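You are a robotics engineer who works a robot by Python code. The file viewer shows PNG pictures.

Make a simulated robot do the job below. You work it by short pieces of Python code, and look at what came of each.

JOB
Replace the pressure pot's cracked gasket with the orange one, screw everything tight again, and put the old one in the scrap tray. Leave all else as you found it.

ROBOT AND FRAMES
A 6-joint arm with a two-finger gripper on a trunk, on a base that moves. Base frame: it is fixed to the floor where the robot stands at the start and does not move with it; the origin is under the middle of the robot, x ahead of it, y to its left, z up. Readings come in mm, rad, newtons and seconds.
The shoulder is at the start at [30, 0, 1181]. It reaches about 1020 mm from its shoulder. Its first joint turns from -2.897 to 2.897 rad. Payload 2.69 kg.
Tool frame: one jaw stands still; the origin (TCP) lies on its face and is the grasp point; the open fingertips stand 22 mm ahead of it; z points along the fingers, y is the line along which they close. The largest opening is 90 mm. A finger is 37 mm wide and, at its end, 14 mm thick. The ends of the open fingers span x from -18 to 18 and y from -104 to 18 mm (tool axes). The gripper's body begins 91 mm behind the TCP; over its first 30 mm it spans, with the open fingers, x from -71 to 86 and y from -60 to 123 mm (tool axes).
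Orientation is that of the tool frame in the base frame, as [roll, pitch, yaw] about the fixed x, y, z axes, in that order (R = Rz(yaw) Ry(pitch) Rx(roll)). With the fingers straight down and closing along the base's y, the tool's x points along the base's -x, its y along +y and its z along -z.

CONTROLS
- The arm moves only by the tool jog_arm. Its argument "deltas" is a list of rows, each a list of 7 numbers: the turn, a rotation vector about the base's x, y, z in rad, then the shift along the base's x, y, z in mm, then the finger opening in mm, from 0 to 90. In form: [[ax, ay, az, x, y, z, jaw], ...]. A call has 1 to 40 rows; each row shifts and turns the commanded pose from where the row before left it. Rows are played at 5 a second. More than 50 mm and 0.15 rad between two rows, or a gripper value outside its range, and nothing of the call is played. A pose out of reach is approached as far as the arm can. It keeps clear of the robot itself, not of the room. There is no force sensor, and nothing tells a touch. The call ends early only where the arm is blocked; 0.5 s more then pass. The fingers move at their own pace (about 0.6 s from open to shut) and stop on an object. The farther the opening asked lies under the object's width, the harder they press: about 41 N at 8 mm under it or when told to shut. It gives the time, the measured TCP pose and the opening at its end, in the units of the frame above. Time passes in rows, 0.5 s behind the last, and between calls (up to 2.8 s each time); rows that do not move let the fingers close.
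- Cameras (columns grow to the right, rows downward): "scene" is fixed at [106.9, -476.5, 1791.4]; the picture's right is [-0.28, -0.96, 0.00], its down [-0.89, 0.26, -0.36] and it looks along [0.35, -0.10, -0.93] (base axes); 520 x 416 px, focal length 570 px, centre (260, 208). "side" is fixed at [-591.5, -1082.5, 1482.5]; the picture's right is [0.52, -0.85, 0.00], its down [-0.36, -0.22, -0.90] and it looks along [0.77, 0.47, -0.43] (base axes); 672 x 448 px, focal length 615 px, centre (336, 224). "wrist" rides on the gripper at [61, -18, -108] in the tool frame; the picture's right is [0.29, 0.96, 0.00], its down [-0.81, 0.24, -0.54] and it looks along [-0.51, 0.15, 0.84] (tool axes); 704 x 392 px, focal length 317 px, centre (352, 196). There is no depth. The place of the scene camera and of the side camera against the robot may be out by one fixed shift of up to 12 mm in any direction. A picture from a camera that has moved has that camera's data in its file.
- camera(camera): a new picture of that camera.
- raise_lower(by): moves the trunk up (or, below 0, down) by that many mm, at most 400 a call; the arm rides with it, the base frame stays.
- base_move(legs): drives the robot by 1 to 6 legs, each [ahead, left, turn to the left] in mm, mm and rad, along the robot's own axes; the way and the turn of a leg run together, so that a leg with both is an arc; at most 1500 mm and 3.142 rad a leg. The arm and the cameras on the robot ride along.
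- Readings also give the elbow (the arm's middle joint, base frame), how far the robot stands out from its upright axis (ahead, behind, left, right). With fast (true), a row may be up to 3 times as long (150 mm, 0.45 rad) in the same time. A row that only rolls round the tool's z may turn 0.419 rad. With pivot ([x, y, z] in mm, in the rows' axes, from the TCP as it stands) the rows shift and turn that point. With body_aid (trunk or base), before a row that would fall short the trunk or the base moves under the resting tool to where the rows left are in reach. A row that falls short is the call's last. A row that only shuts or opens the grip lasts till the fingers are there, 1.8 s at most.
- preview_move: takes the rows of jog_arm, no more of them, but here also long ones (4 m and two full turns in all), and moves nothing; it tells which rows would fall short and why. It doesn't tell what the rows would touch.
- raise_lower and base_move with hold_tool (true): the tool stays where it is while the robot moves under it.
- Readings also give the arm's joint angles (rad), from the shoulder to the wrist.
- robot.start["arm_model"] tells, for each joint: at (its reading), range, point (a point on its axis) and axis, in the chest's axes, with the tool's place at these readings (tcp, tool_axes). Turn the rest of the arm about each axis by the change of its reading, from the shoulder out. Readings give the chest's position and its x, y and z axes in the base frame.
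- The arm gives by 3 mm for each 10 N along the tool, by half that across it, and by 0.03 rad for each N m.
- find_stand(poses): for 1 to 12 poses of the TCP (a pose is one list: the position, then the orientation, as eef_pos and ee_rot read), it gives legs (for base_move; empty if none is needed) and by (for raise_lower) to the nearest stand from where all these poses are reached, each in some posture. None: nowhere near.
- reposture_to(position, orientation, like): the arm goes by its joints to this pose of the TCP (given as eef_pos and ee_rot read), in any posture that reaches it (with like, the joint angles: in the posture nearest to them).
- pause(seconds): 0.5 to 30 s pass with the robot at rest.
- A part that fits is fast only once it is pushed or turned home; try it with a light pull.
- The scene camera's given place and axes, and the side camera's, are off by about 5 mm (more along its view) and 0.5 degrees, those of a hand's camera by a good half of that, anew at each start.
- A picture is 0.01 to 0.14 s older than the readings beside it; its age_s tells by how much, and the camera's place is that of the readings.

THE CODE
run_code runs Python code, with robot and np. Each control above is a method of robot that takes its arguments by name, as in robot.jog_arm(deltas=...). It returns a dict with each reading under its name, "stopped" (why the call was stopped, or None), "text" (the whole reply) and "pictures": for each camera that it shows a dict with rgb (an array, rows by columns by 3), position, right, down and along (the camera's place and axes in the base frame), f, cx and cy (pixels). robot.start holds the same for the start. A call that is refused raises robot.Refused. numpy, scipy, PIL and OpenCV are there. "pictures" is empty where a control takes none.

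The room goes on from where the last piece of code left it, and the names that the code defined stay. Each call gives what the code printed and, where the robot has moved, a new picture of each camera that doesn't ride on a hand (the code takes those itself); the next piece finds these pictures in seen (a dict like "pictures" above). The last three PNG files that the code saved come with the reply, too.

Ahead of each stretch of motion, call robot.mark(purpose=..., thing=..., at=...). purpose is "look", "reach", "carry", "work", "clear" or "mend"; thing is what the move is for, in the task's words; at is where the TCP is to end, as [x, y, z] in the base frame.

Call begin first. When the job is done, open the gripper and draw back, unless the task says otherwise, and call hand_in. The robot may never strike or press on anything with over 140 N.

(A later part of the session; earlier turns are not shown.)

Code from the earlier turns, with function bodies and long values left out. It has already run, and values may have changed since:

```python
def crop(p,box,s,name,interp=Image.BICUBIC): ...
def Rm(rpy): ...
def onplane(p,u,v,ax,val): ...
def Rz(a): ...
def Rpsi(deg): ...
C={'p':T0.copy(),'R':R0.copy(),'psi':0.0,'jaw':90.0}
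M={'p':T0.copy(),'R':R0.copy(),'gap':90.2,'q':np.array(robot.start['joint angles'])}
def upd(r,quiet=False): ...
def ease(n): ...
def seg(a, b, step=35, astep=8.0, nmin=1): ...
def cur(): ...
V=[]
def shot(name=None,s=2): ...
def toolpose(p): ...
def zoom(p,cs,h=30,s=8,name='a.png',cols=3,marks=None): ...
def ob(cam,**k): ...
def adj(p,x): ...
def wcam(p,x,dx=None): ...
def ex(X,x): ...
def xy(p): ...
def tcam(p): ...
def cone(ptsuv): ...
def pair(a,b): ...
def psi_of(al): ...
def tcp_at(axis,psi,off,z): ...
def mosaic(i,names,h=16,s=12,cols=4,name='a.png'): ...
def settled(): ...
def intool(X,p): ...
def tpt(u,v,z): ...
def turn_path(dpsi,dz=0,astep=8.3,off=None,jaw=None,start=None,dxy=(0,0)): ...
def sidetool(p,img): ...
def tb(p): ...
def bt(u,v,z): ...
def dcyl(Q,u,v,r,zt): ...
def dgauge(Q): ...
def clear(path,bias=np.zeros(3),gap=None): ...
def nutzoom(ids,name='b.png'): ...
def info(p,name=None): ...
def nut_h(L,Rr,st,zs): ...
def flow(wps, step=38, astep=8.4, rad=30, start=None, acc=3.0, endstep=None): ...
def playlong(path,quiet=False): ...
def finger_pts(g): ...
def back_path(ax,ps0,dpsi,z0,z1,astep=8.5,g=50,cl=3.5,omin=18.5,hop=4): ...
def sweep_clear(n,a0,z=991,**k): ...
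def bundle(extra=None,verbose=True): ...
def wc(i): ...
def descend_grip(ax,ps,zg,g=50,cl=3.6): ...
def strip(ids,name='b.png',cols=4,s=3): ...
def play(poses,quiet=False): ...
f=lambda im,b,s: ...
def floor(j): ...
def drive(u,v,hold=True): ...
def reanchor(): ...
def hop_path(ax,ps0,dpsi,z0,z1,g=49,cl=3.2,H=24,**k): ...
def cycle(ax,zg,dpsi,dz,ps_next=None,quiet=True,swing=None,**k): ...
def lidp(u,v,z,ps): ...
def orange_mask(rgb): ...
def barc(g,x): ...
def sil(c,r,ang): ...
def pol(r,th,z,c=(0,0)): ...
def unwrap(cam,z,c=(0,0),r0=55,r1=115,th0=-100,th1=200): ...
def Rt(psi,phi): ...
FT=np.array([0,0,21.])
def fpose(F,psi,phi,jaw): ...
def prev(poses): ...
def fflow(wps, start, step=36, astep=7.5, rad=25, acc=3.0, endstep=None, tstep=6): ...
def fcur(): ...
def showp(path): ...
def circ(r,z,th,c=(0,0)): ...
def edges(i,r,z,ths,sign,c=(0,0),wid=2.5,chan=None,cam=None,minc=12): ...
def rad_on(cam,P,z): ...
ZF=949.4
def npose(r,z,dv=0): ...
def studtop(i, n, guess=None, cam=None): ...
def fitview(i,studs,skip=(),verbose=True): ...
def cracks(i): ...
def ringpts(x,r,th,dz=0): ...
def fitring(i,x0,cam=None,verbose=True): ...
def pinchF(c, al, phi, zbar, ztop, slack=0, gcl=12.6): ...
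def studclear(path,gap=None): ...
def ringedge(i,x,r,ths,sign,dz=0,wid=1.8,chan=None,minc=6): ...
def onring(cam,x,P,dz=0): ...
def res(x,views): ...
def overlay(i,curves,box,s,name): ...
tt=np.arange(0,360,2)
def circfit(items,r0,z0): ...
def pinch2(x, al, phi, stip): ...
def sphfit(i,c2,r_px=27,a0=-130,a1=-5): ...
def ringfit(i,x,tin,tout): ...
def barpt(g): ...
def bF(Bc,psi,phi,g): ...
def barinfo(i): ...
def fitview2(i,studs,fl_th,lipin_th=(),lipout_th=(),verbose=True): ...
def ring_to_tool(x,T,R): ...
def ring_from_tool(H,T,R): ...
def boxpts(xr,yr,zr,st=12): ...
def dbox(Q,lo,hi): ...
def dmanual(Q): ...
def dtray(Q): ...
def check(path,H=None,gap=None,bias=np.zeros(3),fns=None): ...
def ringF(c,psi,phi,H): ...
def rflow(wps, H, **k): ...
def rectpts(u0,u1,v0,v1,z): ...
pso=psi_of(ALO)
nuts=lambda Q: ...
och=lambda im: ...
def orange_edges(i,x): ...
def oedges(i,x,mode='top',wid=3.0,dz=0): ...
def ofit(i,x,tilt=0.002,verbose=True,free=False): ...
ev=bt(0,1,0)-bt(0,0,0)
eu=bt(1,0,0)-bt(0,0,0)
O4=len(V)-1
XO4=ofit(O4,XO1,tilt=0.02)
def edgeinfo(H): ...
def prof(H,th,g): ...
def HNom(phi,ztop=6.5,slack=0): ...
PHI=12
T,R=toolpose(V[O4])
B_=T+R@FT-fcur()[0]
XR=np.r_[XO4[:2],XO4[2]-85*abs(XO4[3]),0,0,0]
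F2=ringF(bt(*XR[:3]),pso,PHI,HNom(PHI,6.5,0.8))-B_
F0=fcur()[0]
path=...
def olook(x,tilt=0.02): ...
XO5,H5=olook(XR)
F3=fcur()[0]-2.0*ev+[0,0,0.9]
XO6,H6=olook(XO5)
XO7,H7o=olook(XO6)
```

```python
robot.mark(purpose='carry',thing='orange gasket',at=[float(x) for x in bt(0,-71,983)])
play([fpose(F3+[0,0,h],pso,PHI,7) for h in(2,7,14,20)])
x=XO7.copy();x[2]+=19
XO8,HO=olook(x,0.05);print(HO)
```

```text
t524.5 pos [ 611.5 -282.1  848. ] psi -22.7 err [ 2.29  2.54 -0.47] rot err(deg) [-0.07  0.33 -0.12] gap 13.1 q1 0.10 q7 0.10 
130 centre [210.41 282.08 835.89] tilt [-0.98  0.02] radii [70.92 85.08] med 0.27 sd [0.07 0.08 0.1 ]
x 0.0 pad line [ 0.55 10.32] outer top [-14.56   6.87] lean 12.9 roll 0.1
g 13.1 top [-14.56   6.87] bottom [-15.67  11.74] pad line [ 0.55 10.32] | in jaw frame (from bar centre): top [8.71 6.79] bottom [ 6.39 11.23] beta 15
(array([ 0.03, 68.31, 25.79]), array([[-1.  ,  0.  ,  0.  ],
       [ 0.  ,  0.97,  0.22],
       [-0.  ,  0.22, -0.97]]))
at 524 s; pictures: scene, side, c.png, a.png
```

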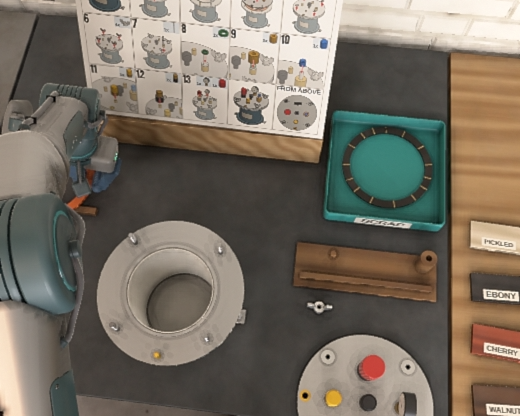

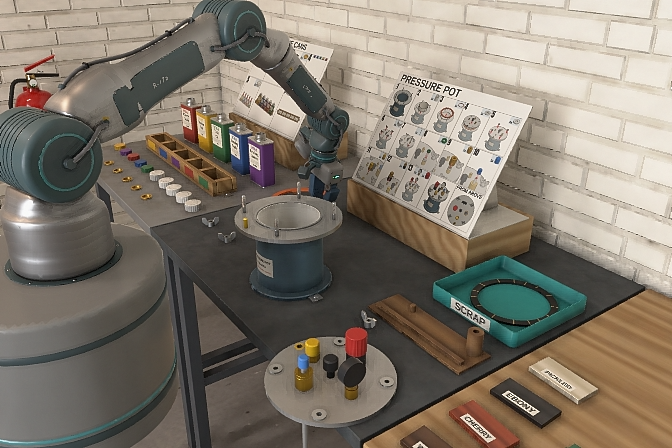

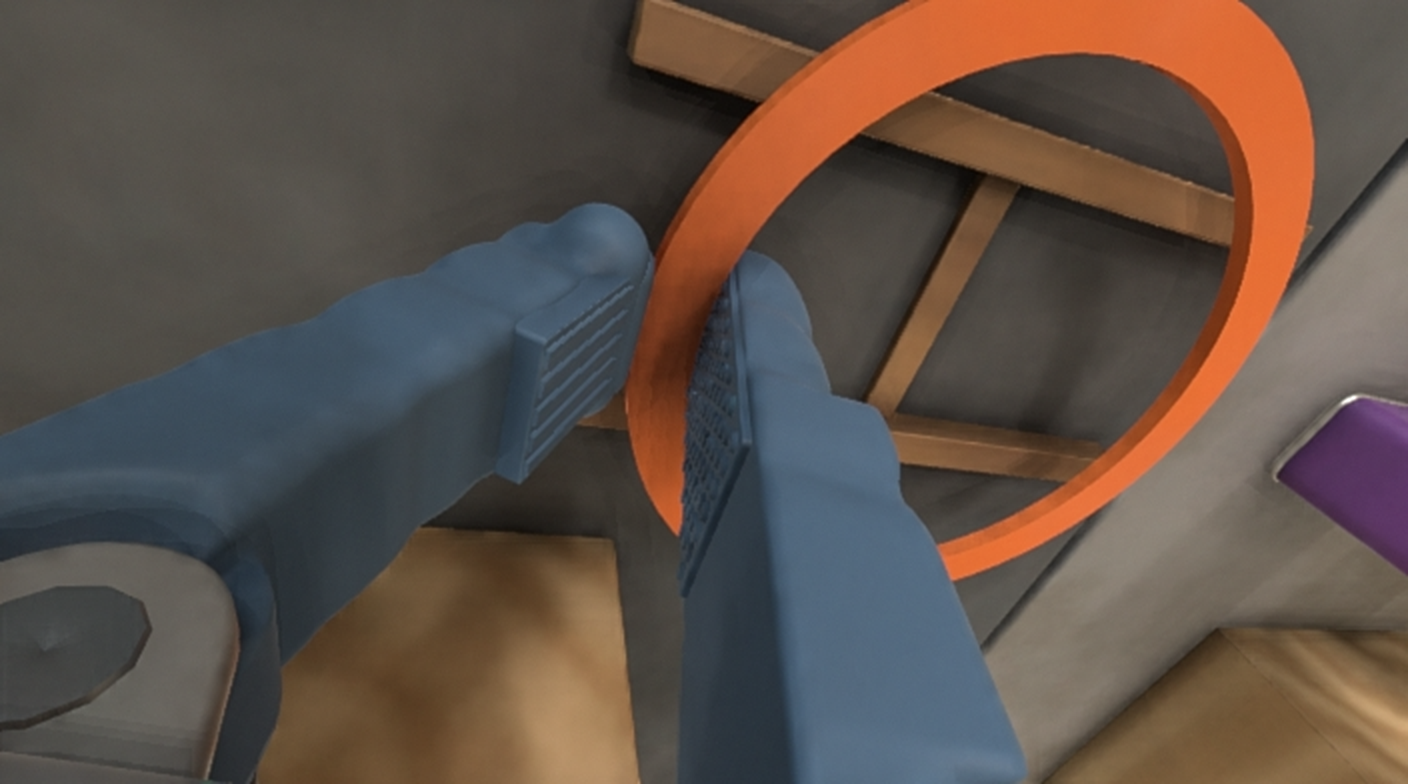

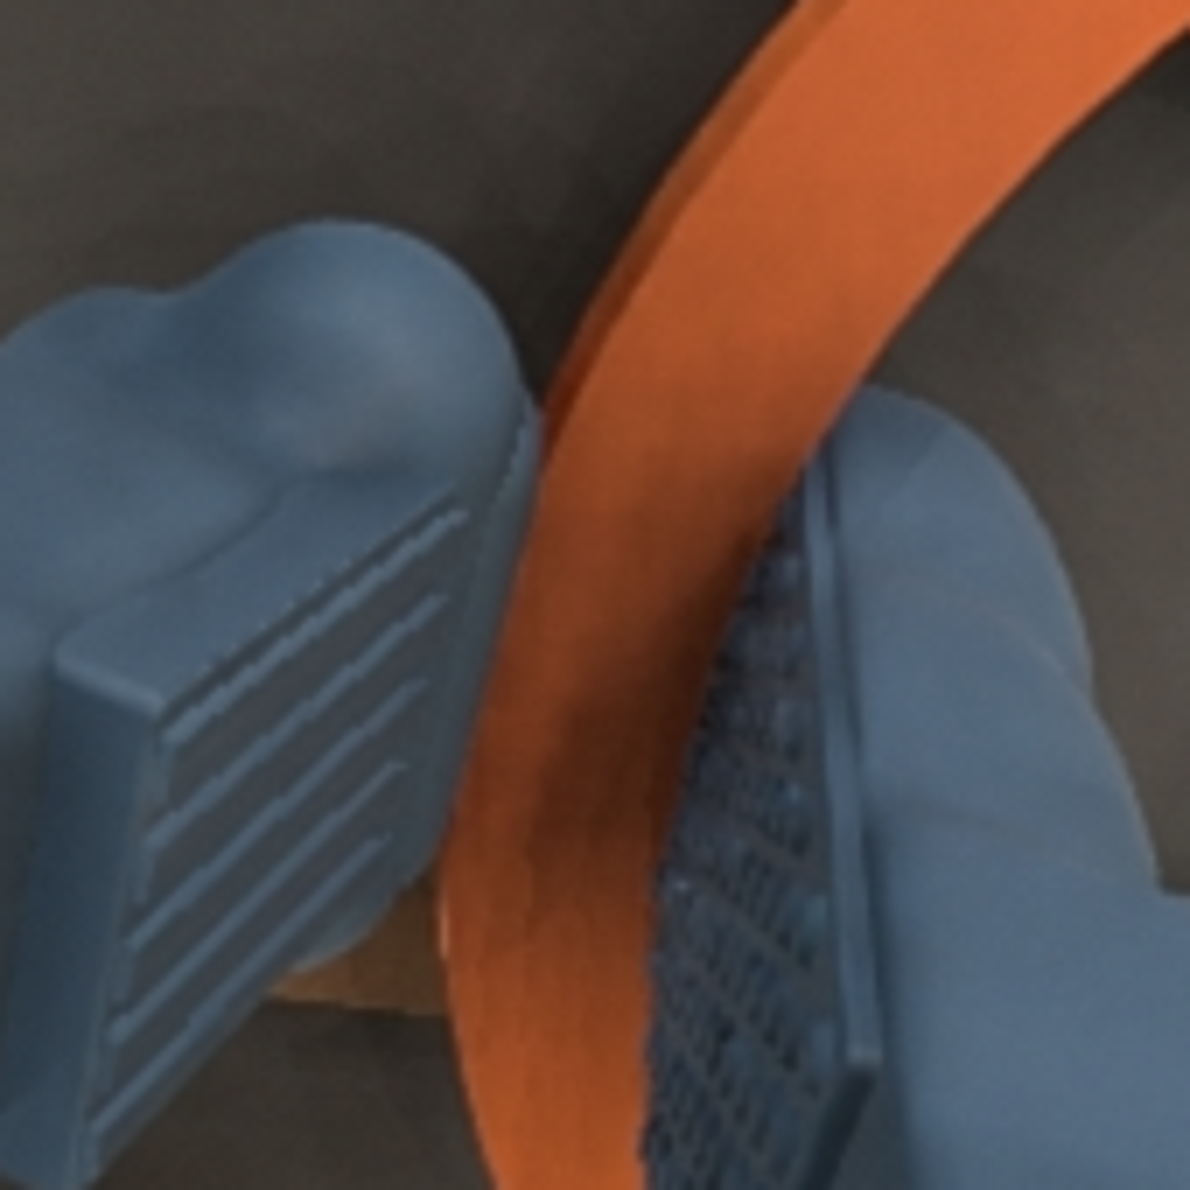

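```python
B_=np.array([0.3,3.2,-1.3])
path=rflow([(bt(200,280,935),pso,12.9,7),(bt(125,195,1025),pso,12.9,7),(bt(0,2,1022)-B_,pso,12,7),(bt(0,2,1000)-B_,pso,11,7)],HO,step=30,rad=[35,50,14],acc=3.5,endstep=4)
print(len(path),check(path[:-4],HO,15));print(check(path,HO,15,B_,fns={'studs':lambda Q:min(dcyl(Q,u,v,4,986.3) for u in(66.3,-66.3) for v in(66.3,-66.3))}));prev(path)
play(path)
shot('c.png');P0=len(V)-1;info(V[-1])
mosaic(P0,['sFR','sBL','sBR','sFL','pin'],name='b.png',cols=5)
```

```text
19 {'fing-man': 80.0, 'fing-tray': 292.7, 'fing-pot': 26.0, 'fing-floor': 34.3, 'hand-man': 67.3, 'hand-tray': 307.4, 'hand-pot': 62.7, 'hand-floor': 101.4, 'ring-man': 31.0, 'ring-tray': 306.2, 'ring-pot': 32.0, 'ring-floor': 39.7}
{'fing-studs': 25.9, 'hand-studs': 74.7, 'ring-studs': 8.5}
every row is in reach
t528.6 pos [ 308.5 -458.4 1014.6] psi -22.7 err [-0.01  3.54  1.03] rot err(deg) [-0.07  0.19 -0.18] gap 13.1 q1 0.56 q7 -0.41 
   settled [ 307.75 -458.72 1014.68] err [-0.76  3.22  1.11] yaw err -0.03 
{'sFR': array([402.9 , -13.24]), 'sBL': array([500.55, 268.27]), 'sBR': array([316.87, 251.69]), 'sFL': array([643.69,  80.64]), 'pin': array([559.49, -46.02])}
at 529 s; pictures: scene, side, c.png, b.png
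```

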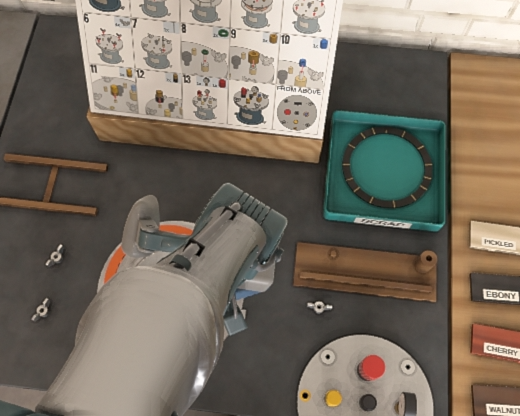

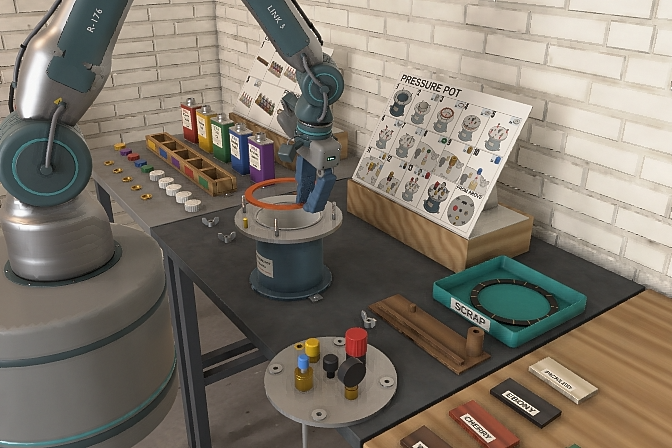

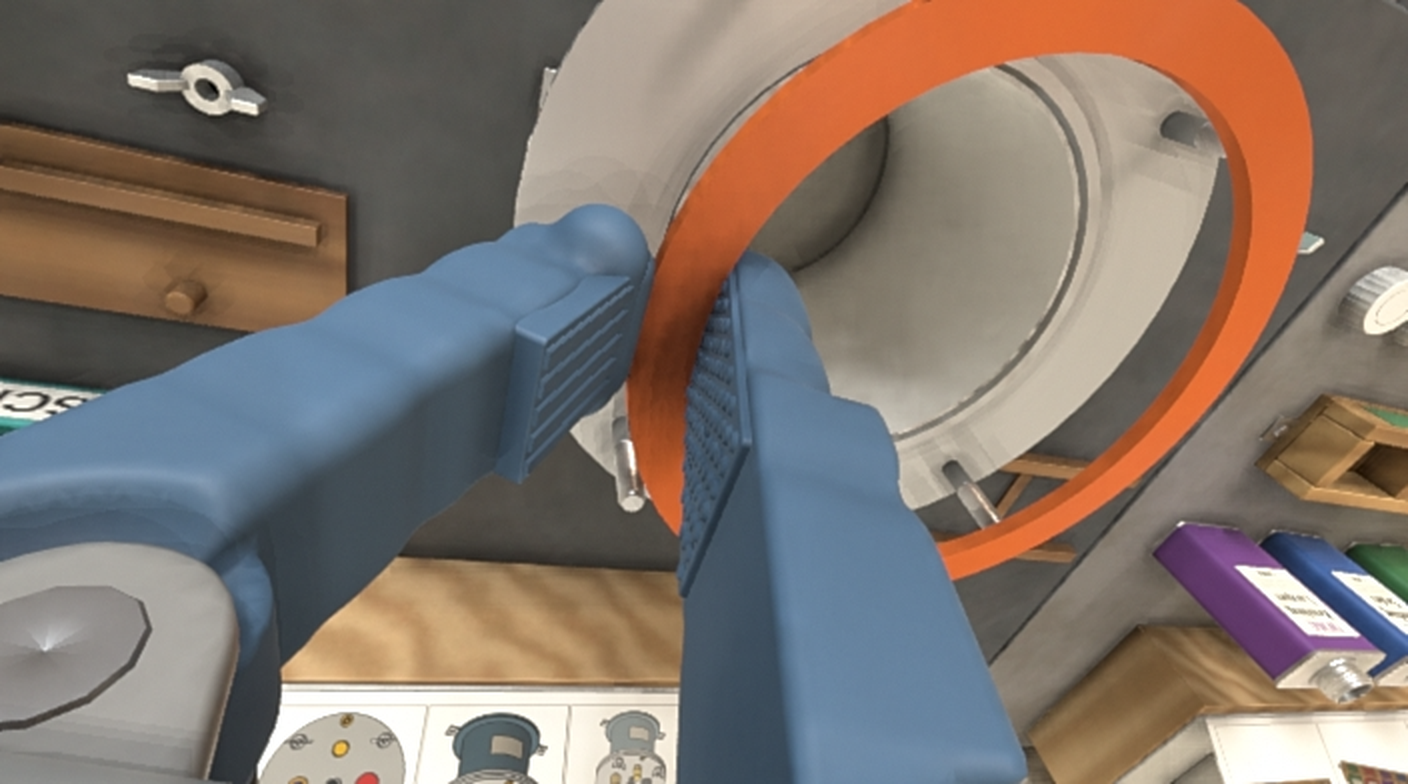

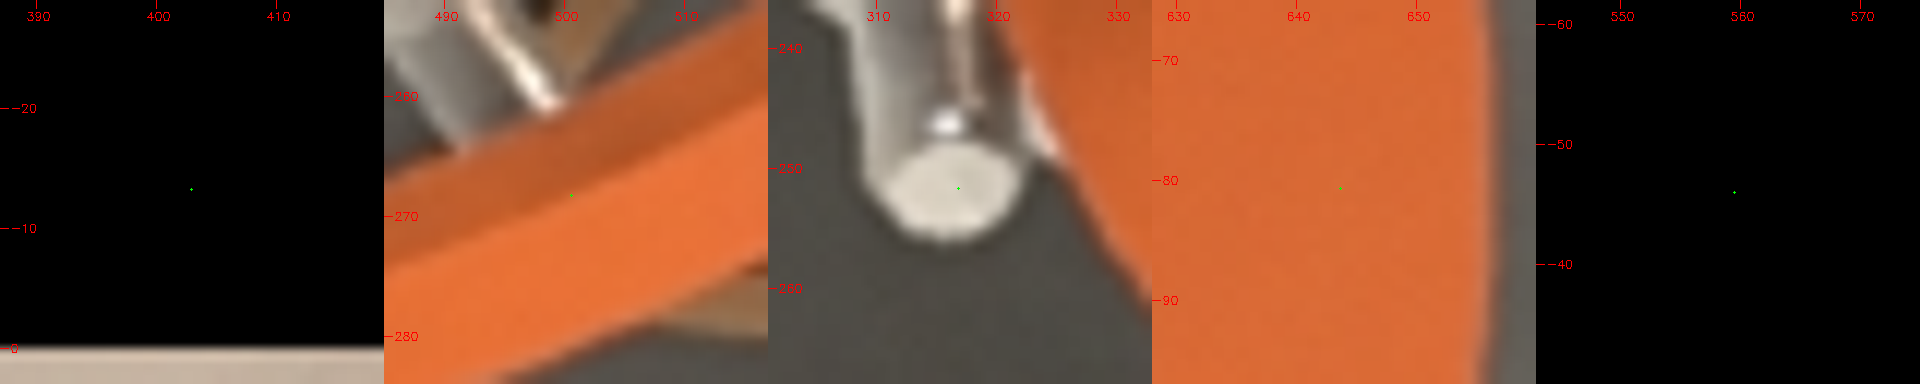

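```python
def plook(i,fl,li,lo,studs={'sBR':None}):
    fitview2(i,studs,fl,li,lo);x=ring_from_tool(HO,V[i]['Tt'],V[i]['Rt']);X=ofit(i,x,tilt=0.05);H=ring_to_tool(X,V[i]['Tt'],V[i]['Rt']);edgeinfo(H)
    print('far underside z %.1f'%ringpts(X,85,90,-5)[0][2],'near underside z %.1f'%ringpts(X,71,-90,-5)[0][2],'tip z %.1f'%(V[i]['Tt']+V[i]['Rt']@[0,0,22])[2]);return X,H
XP0,HP=plook(P0,list(range(56,124,4))+list(range(-100,-75,4)),list(range(40,165,4)),[])
err=XP0[:3]-tb(C['p']+C['R']@HP[0]);print(err)
def cdes(u,v,z): return bt(u-err[0],v-err[1],z-err[2])
path=rflow([(cdes(0,1.5,985),pso,10,7),(cdes(0,1.5,964),pso,9.2,7)],HP,step=9,tstep=0.6,rad=5,acc=2,endstep=3)
print(check(path,HP,15,bt(*err)-bt(0,0,0),fns={'studs':lambda Q:min(dcyl(Q,u,v,4,986.3) for u in(66.3,-66.3) for v in(66.3,-66.3)),'z':lambda Q:Q[:,2].min()}))
if np.hypot(*err[:2])<5:
    play(path);shot('c.png');P1=len(V)-1
    XP1,HP=plook(P1,list(range(-32,-10,3)),list(range(50,200,4)),[])
    overlay(P1,[(circ(65.8,952.3,tt),(0,255,0)),(circ(70,952.3,tt),(0,0,255)),(circ(109.9,ZF,tt),(0,255,0)),(ringpts(XP1,71,tt,-5),(255,255,255))],(220,0,704,330),4,'a.png')
```

```text
n [21, 32, 0] {'sBR': array([316.27, 251.89])} med 0.28 dx [ 0.91  0.42 -0.33] [-0.01  0.12 -0.02] 
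 tip [ -0.48 -65.8  993.59] r 65.80 bias [-0.14  3.59  0.63]
133 centre [  -0.44    2.23 1001.58] tilt [-1.96  0.05] radii [70.95 85.05] med 0.37 sd [0.07 0.09 0.11]
x 0.0 pad line [ 0.55 10.54] outer top [-14.56   7.09] lean 12.9 roll 0.1
far underside z 993.7 near underside z 999.0 tip z 992.6
[-1.43  3.27  0.52]
{'fing-studs': 45.0, 'fing-z': 957.0, 'hand-studs': 61.5, 'hand-z': 999, 'ring-studs': 3.6, 'ring-z': 954.6}
t530.5 pos [ 309.5 -459.3  978.5] psi -22.7 err [0.69 3.04 0.23] rot err(deg) [-0.23  0.14 -0.24] gap 13.1 q1 0.55 q7 -0.39 
n [3, 19, 0] {'sBR': array([322.08, 305.93])} med 0.32 dx [-0.86 -0.28  0.33] [-0.14  0.01  0.  ] 
 tip [ -0.68 -66.39 956.99] r 66.39 bias [-0.59  4.12 -0.54]
144 centre [ -0.3    1.82 962.54] tilt [-3.95  0.1 ] radii [71.02 84.98] med 0.24 sd [0.06 0.08 0.1 ]
x -0.2 pad line [ 0.49 10.61] outer top [-14.62   7.16] lean 12.9 roll -0.1
far underside z 951.7 near underside z 962.4 tip z 956.0
at 530 s; pictures: scene, side, c.png, a.png
```

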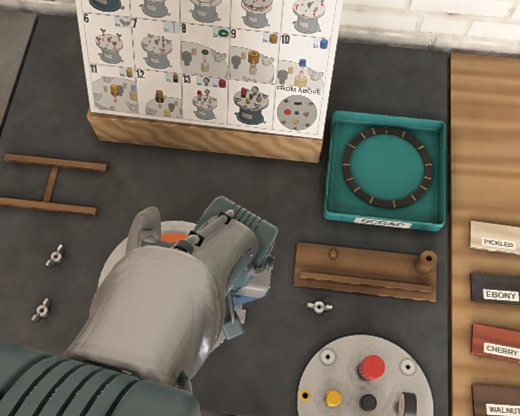

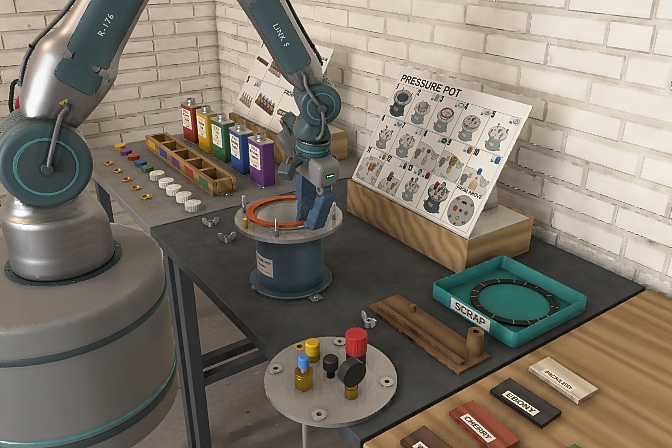

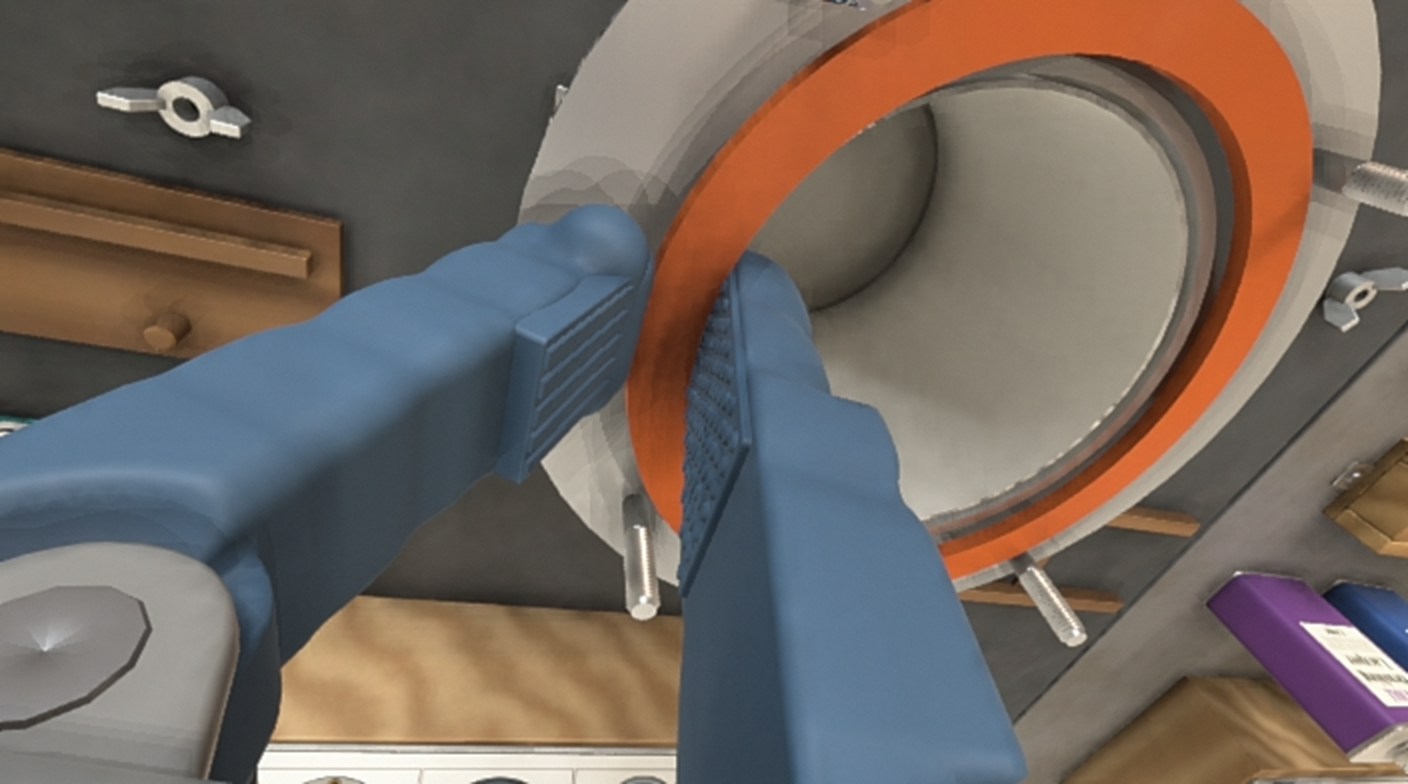

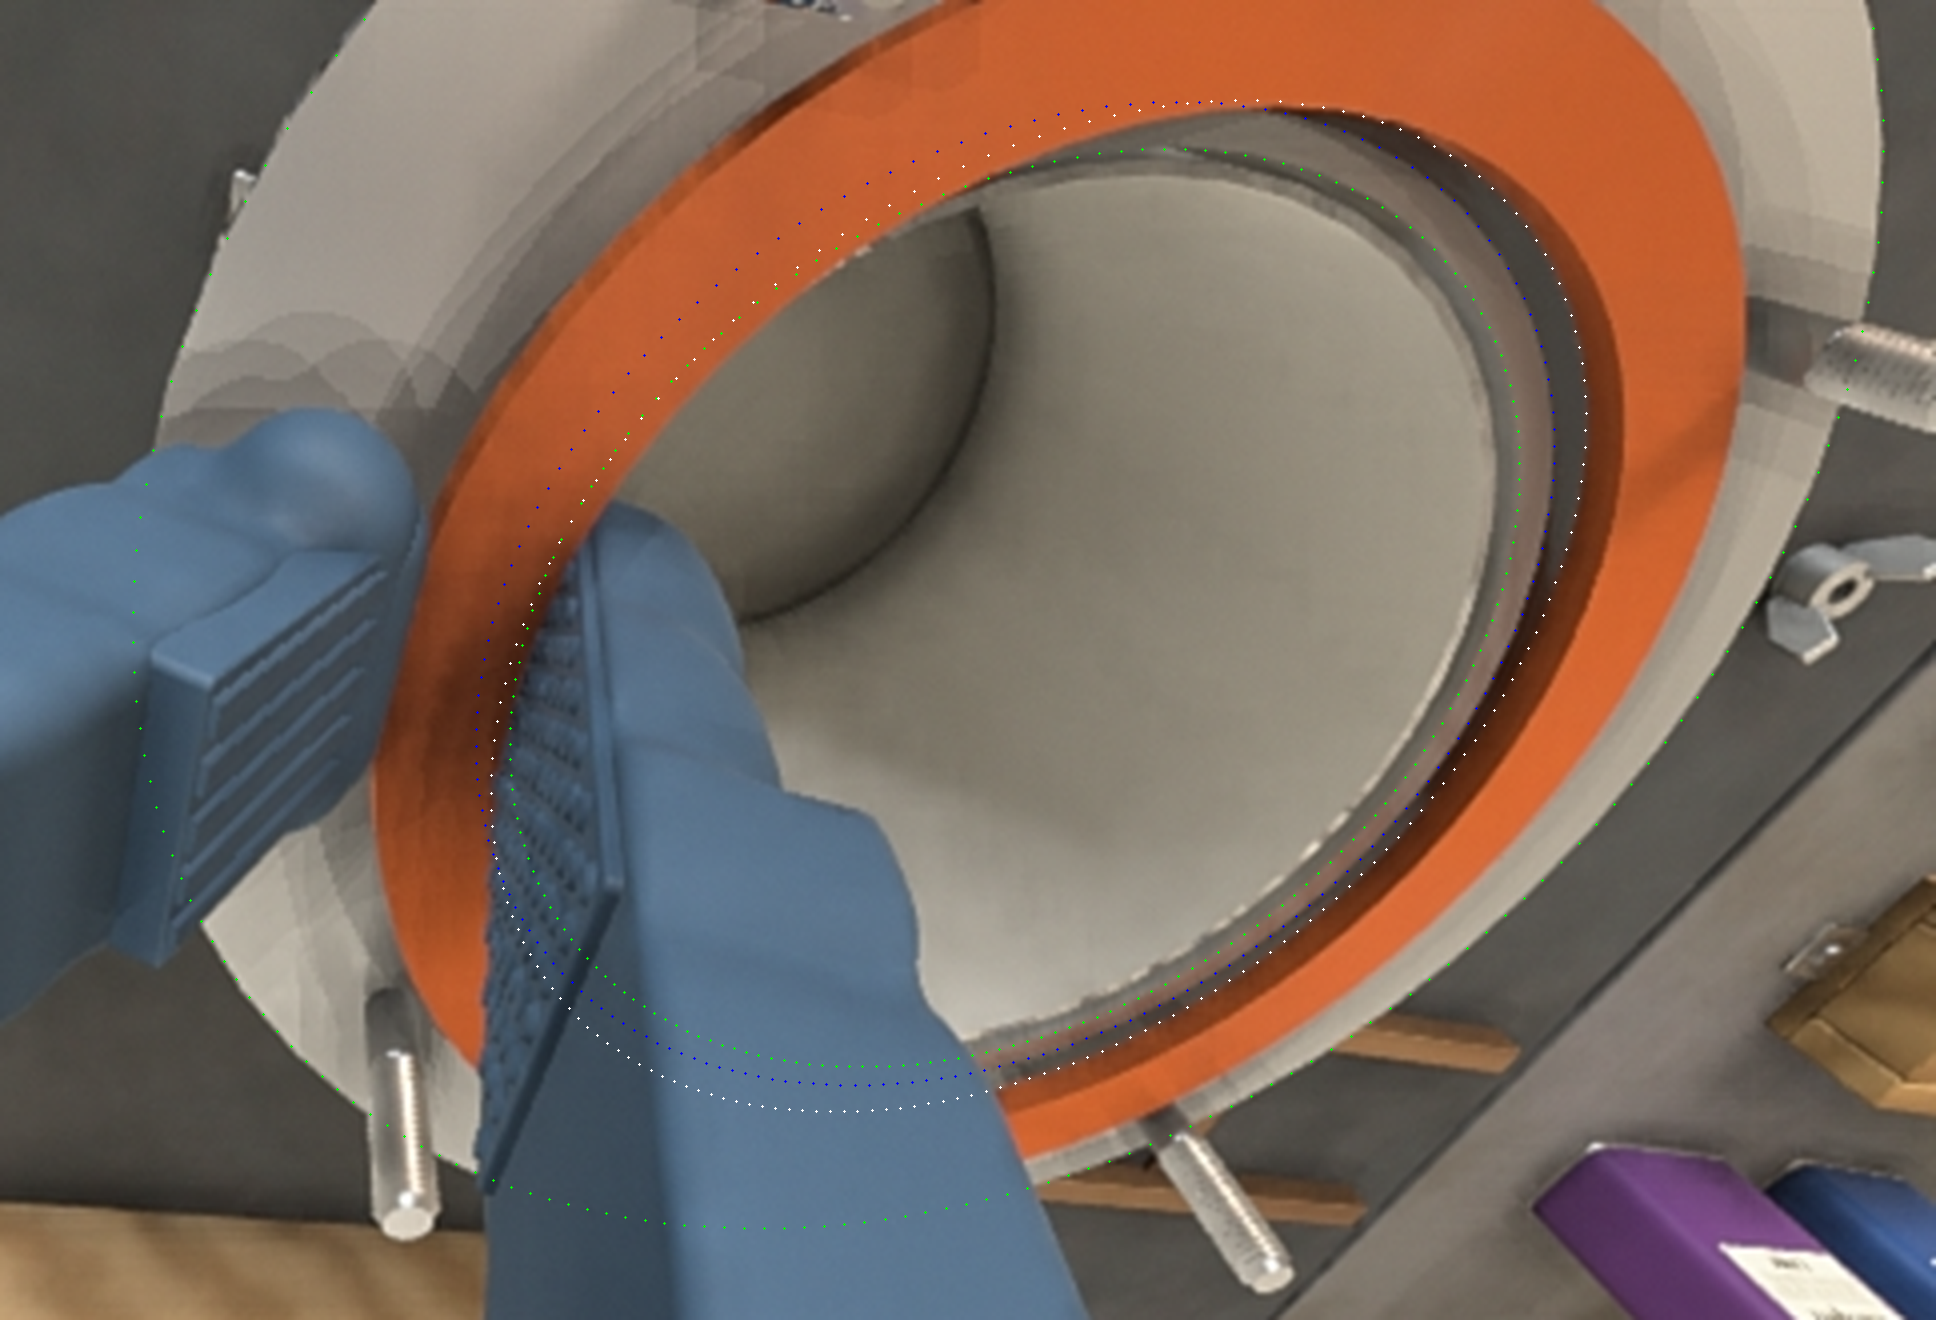

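```python
F0=fcur()[0]
play([fpose(F0+a*eu+b*ev+[0,0,c],pso,9.2,7) for a,b,c in((0.2,-0.3,-1.4),(0.3,-0.9,-2.6),(0.3,-1.6,-3.0))])
shot('c.png');P2=len(V)-1;HO=HP
XP2,HP=plook(P2,list(range(-120,-95,3))+list(range(-32,-10,3))+list(range(58,124,3))+list(range(142,160,3)),list(range(50,200,4)),[],{'sBR':None,'sBL':None})
overlay(P2,[(circ(65.8,952.3,tt),(0,255,0)),(circ(70,952.3,tt),(0,0,255)),(circ(109.9,ZF,tt),(0,255,0))],(220,0,704,330),4,'a.png')
```

```text
t531.4 pos [ 309.1 -461.2  976. ] psi -22.7 err [0.69 2.74 0.73] rot err(deg) [-0.23  0.14 -0.24] gap 13.1 q1 0.55 q7 -0.40 
n [30, 19, 0] {'sBR': array([327.44, 309.39]), 'sBL': array([544.95, 322.94])} med 0.42 dx [ 0.92  0.41 -0.48] [-0.    0.2  -0.01] 
 tip [  0.18 -68.58 954.58] r 68.58 bias [-0.24  3.37  0.04]
146 centre [  0.51  -0.37 960.18] tilt [-3.94  0.25] radii [71.02 84.98] med 0.23 sd [0.06 0.08 0.1 ]
x -0.2 pad line [ 0.5  10.57] outer top [-14.6    7.11] lean 12.9 roll -0.1
far underside z 949.3 near underside z 960.1 tip z 953.6
at 531 s; pictures: scene, side, c.png, a.png
```

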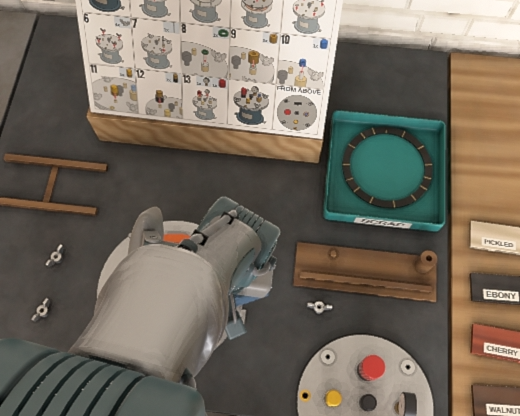

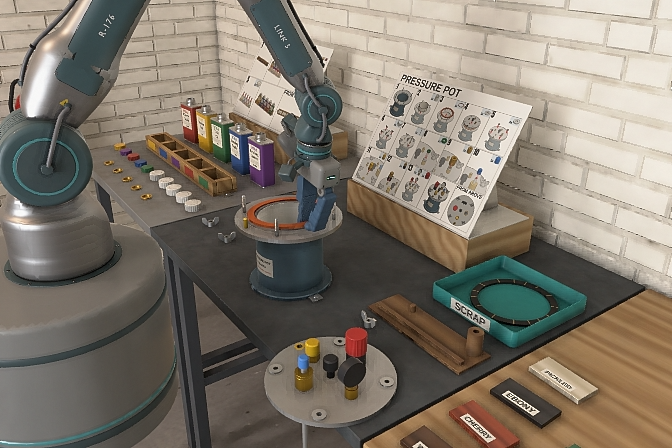

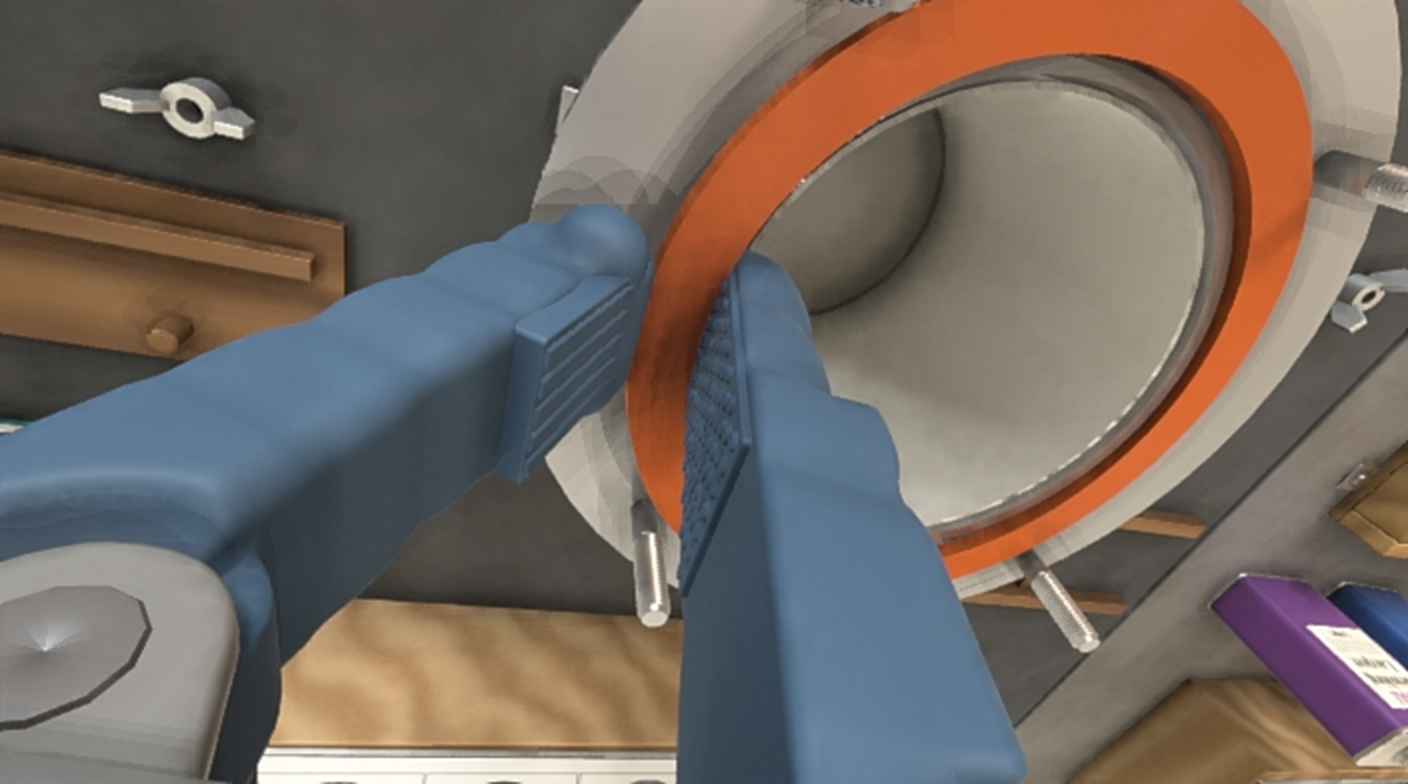

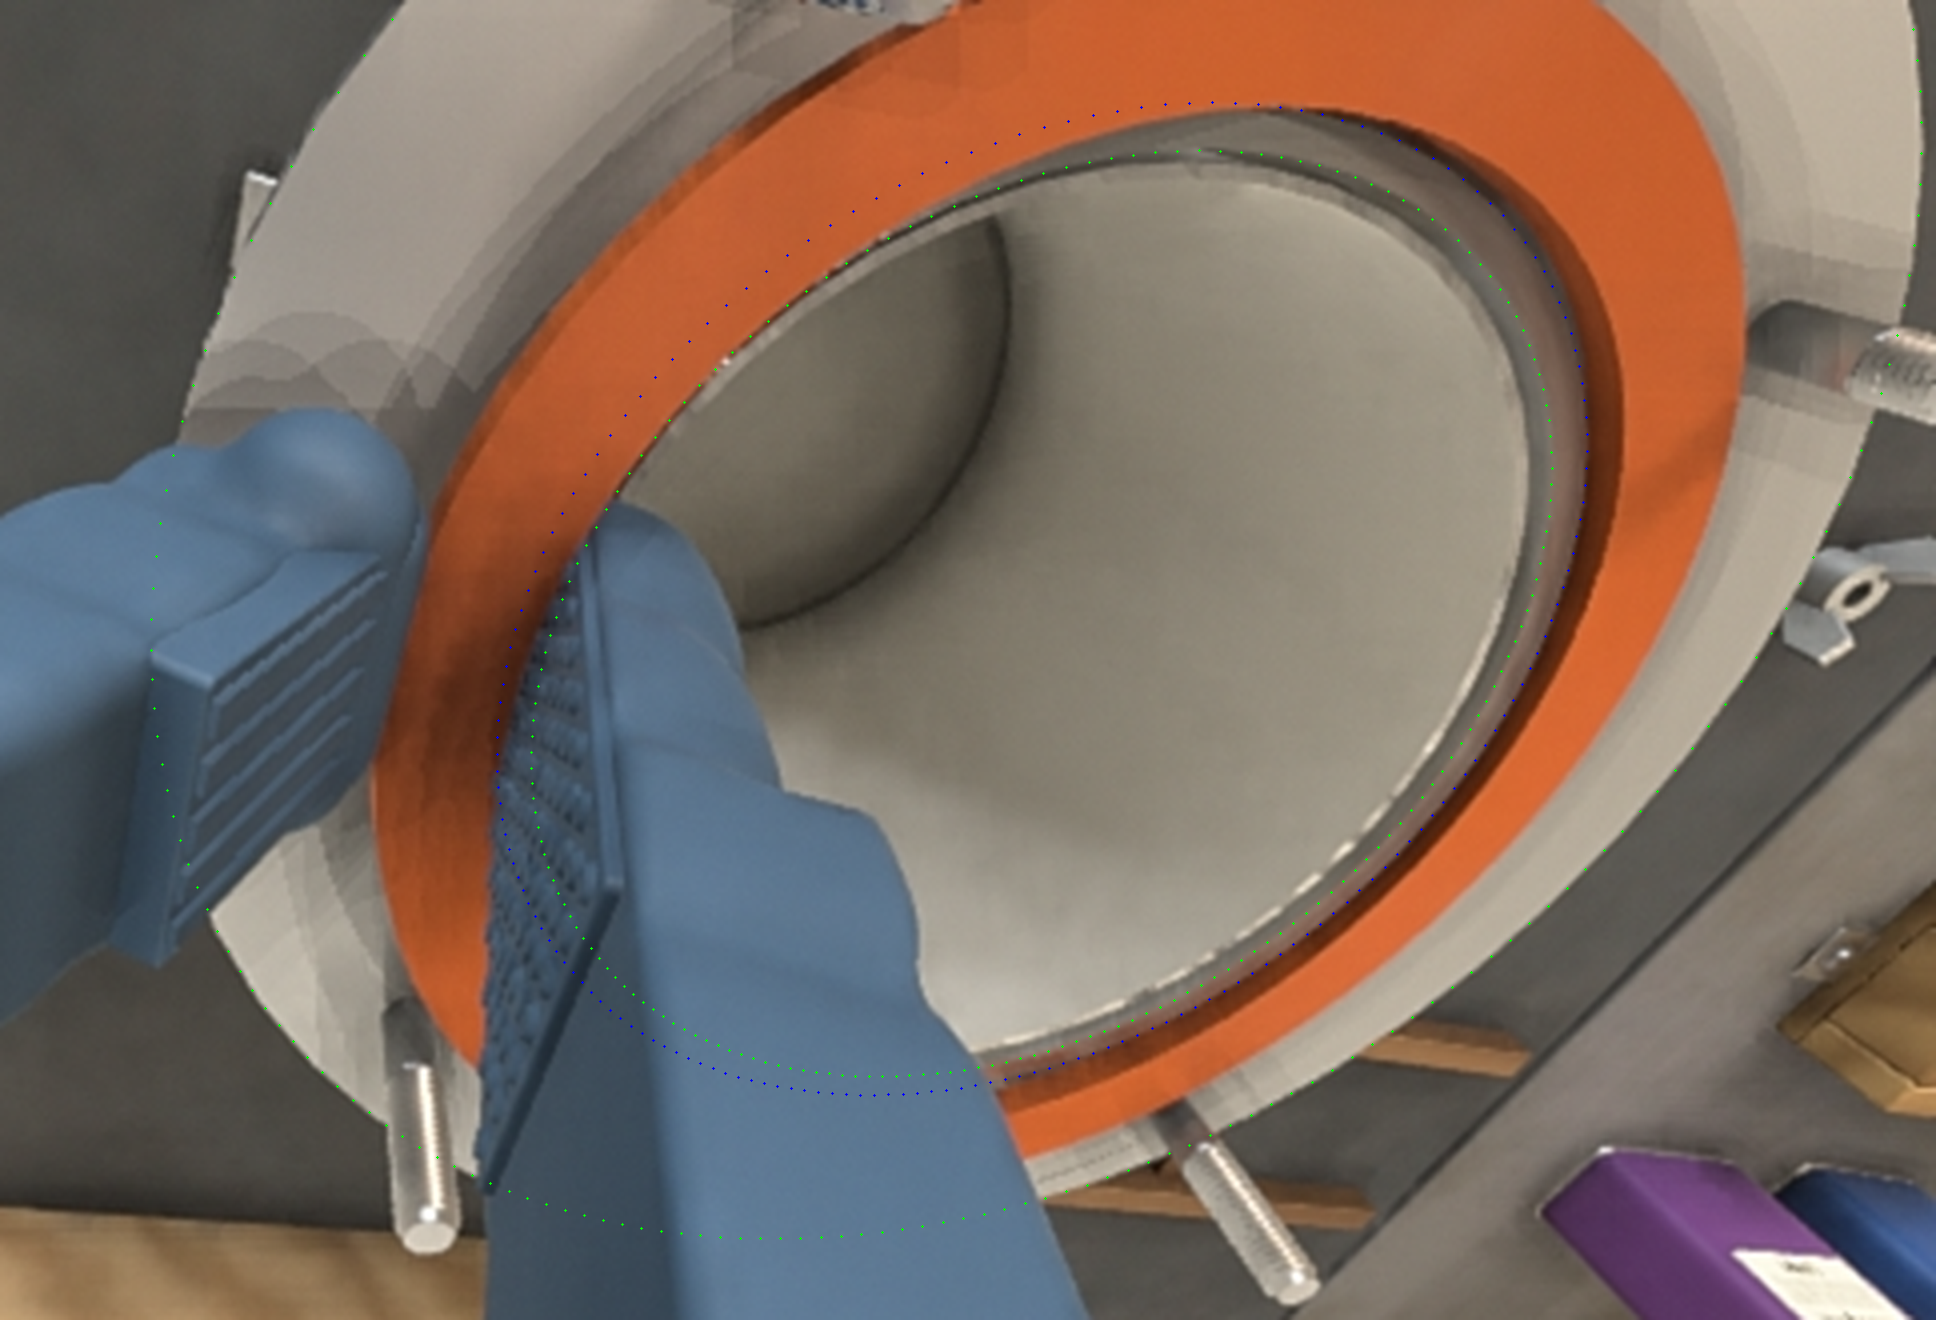

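```python
F0=fcur()[0]-0.3*eu+[0,0,-0.5]
play([fpose(F0,pso,9.2,7),fpose(F0,pso,9.2,11.5),fpose(F0,pso,9.2,15),fpose(F0,pso,9.2,18.5)])
shot('c.png');P3=len(V)-1
fitview2(P3,{'sBR':None,'sBL':None},list(range(-120,-95,3))+list(range(-32,-10,3))+list(range(58,124,3))+list(range(142,160,3)),list(range(50,230,4)),[])
XP3=ofit(P3,[0.3,-0.5,954.6,0,0,0],tilt=0.05)
overlay(P3,[(circ(65.8,952.3,tt),(0,255,0)),(circ(70,952.3,tt),(0,0,255)),(circ(109.9,ZF,tt),(0,255,0)),(ringpts(XP3,85,tt),(255,255,255))],(220,0,704,330),4,'a.png')
sd=robot.camera(camera='side')['pictures']['side'];crop(sd,(225,170,355,255),11,'b.png')
```

```text
t532.8 pos [ 308.6 -461.6  975.4] psi -22.7 err [0.49 2.24 0.63] rot err(deg) [-0.05  0.13 -0.29] gap 19.0 q1 0.56 q7 -0.41 
n [29, 18, 0] {'sBR': array([327.39, 310.66]), 'sBL': array([544.89, 323.06])} med 0.27 dx [0.39 0.25 1.28] [-0.02  0.12  0.01] 
 tip [  0.31 -68.41 953.72] r 68.41 bias [ 0.25  3.38 -0.31]
153 centre [  0.49  -0.85 959.48] tilt [-3.47  0.54] radii [71.01 84.99] med 0.29 sd [0.06 0.07 0.09]
at 533 s; pictures: scene, side, c.png, a.png, b.png
```

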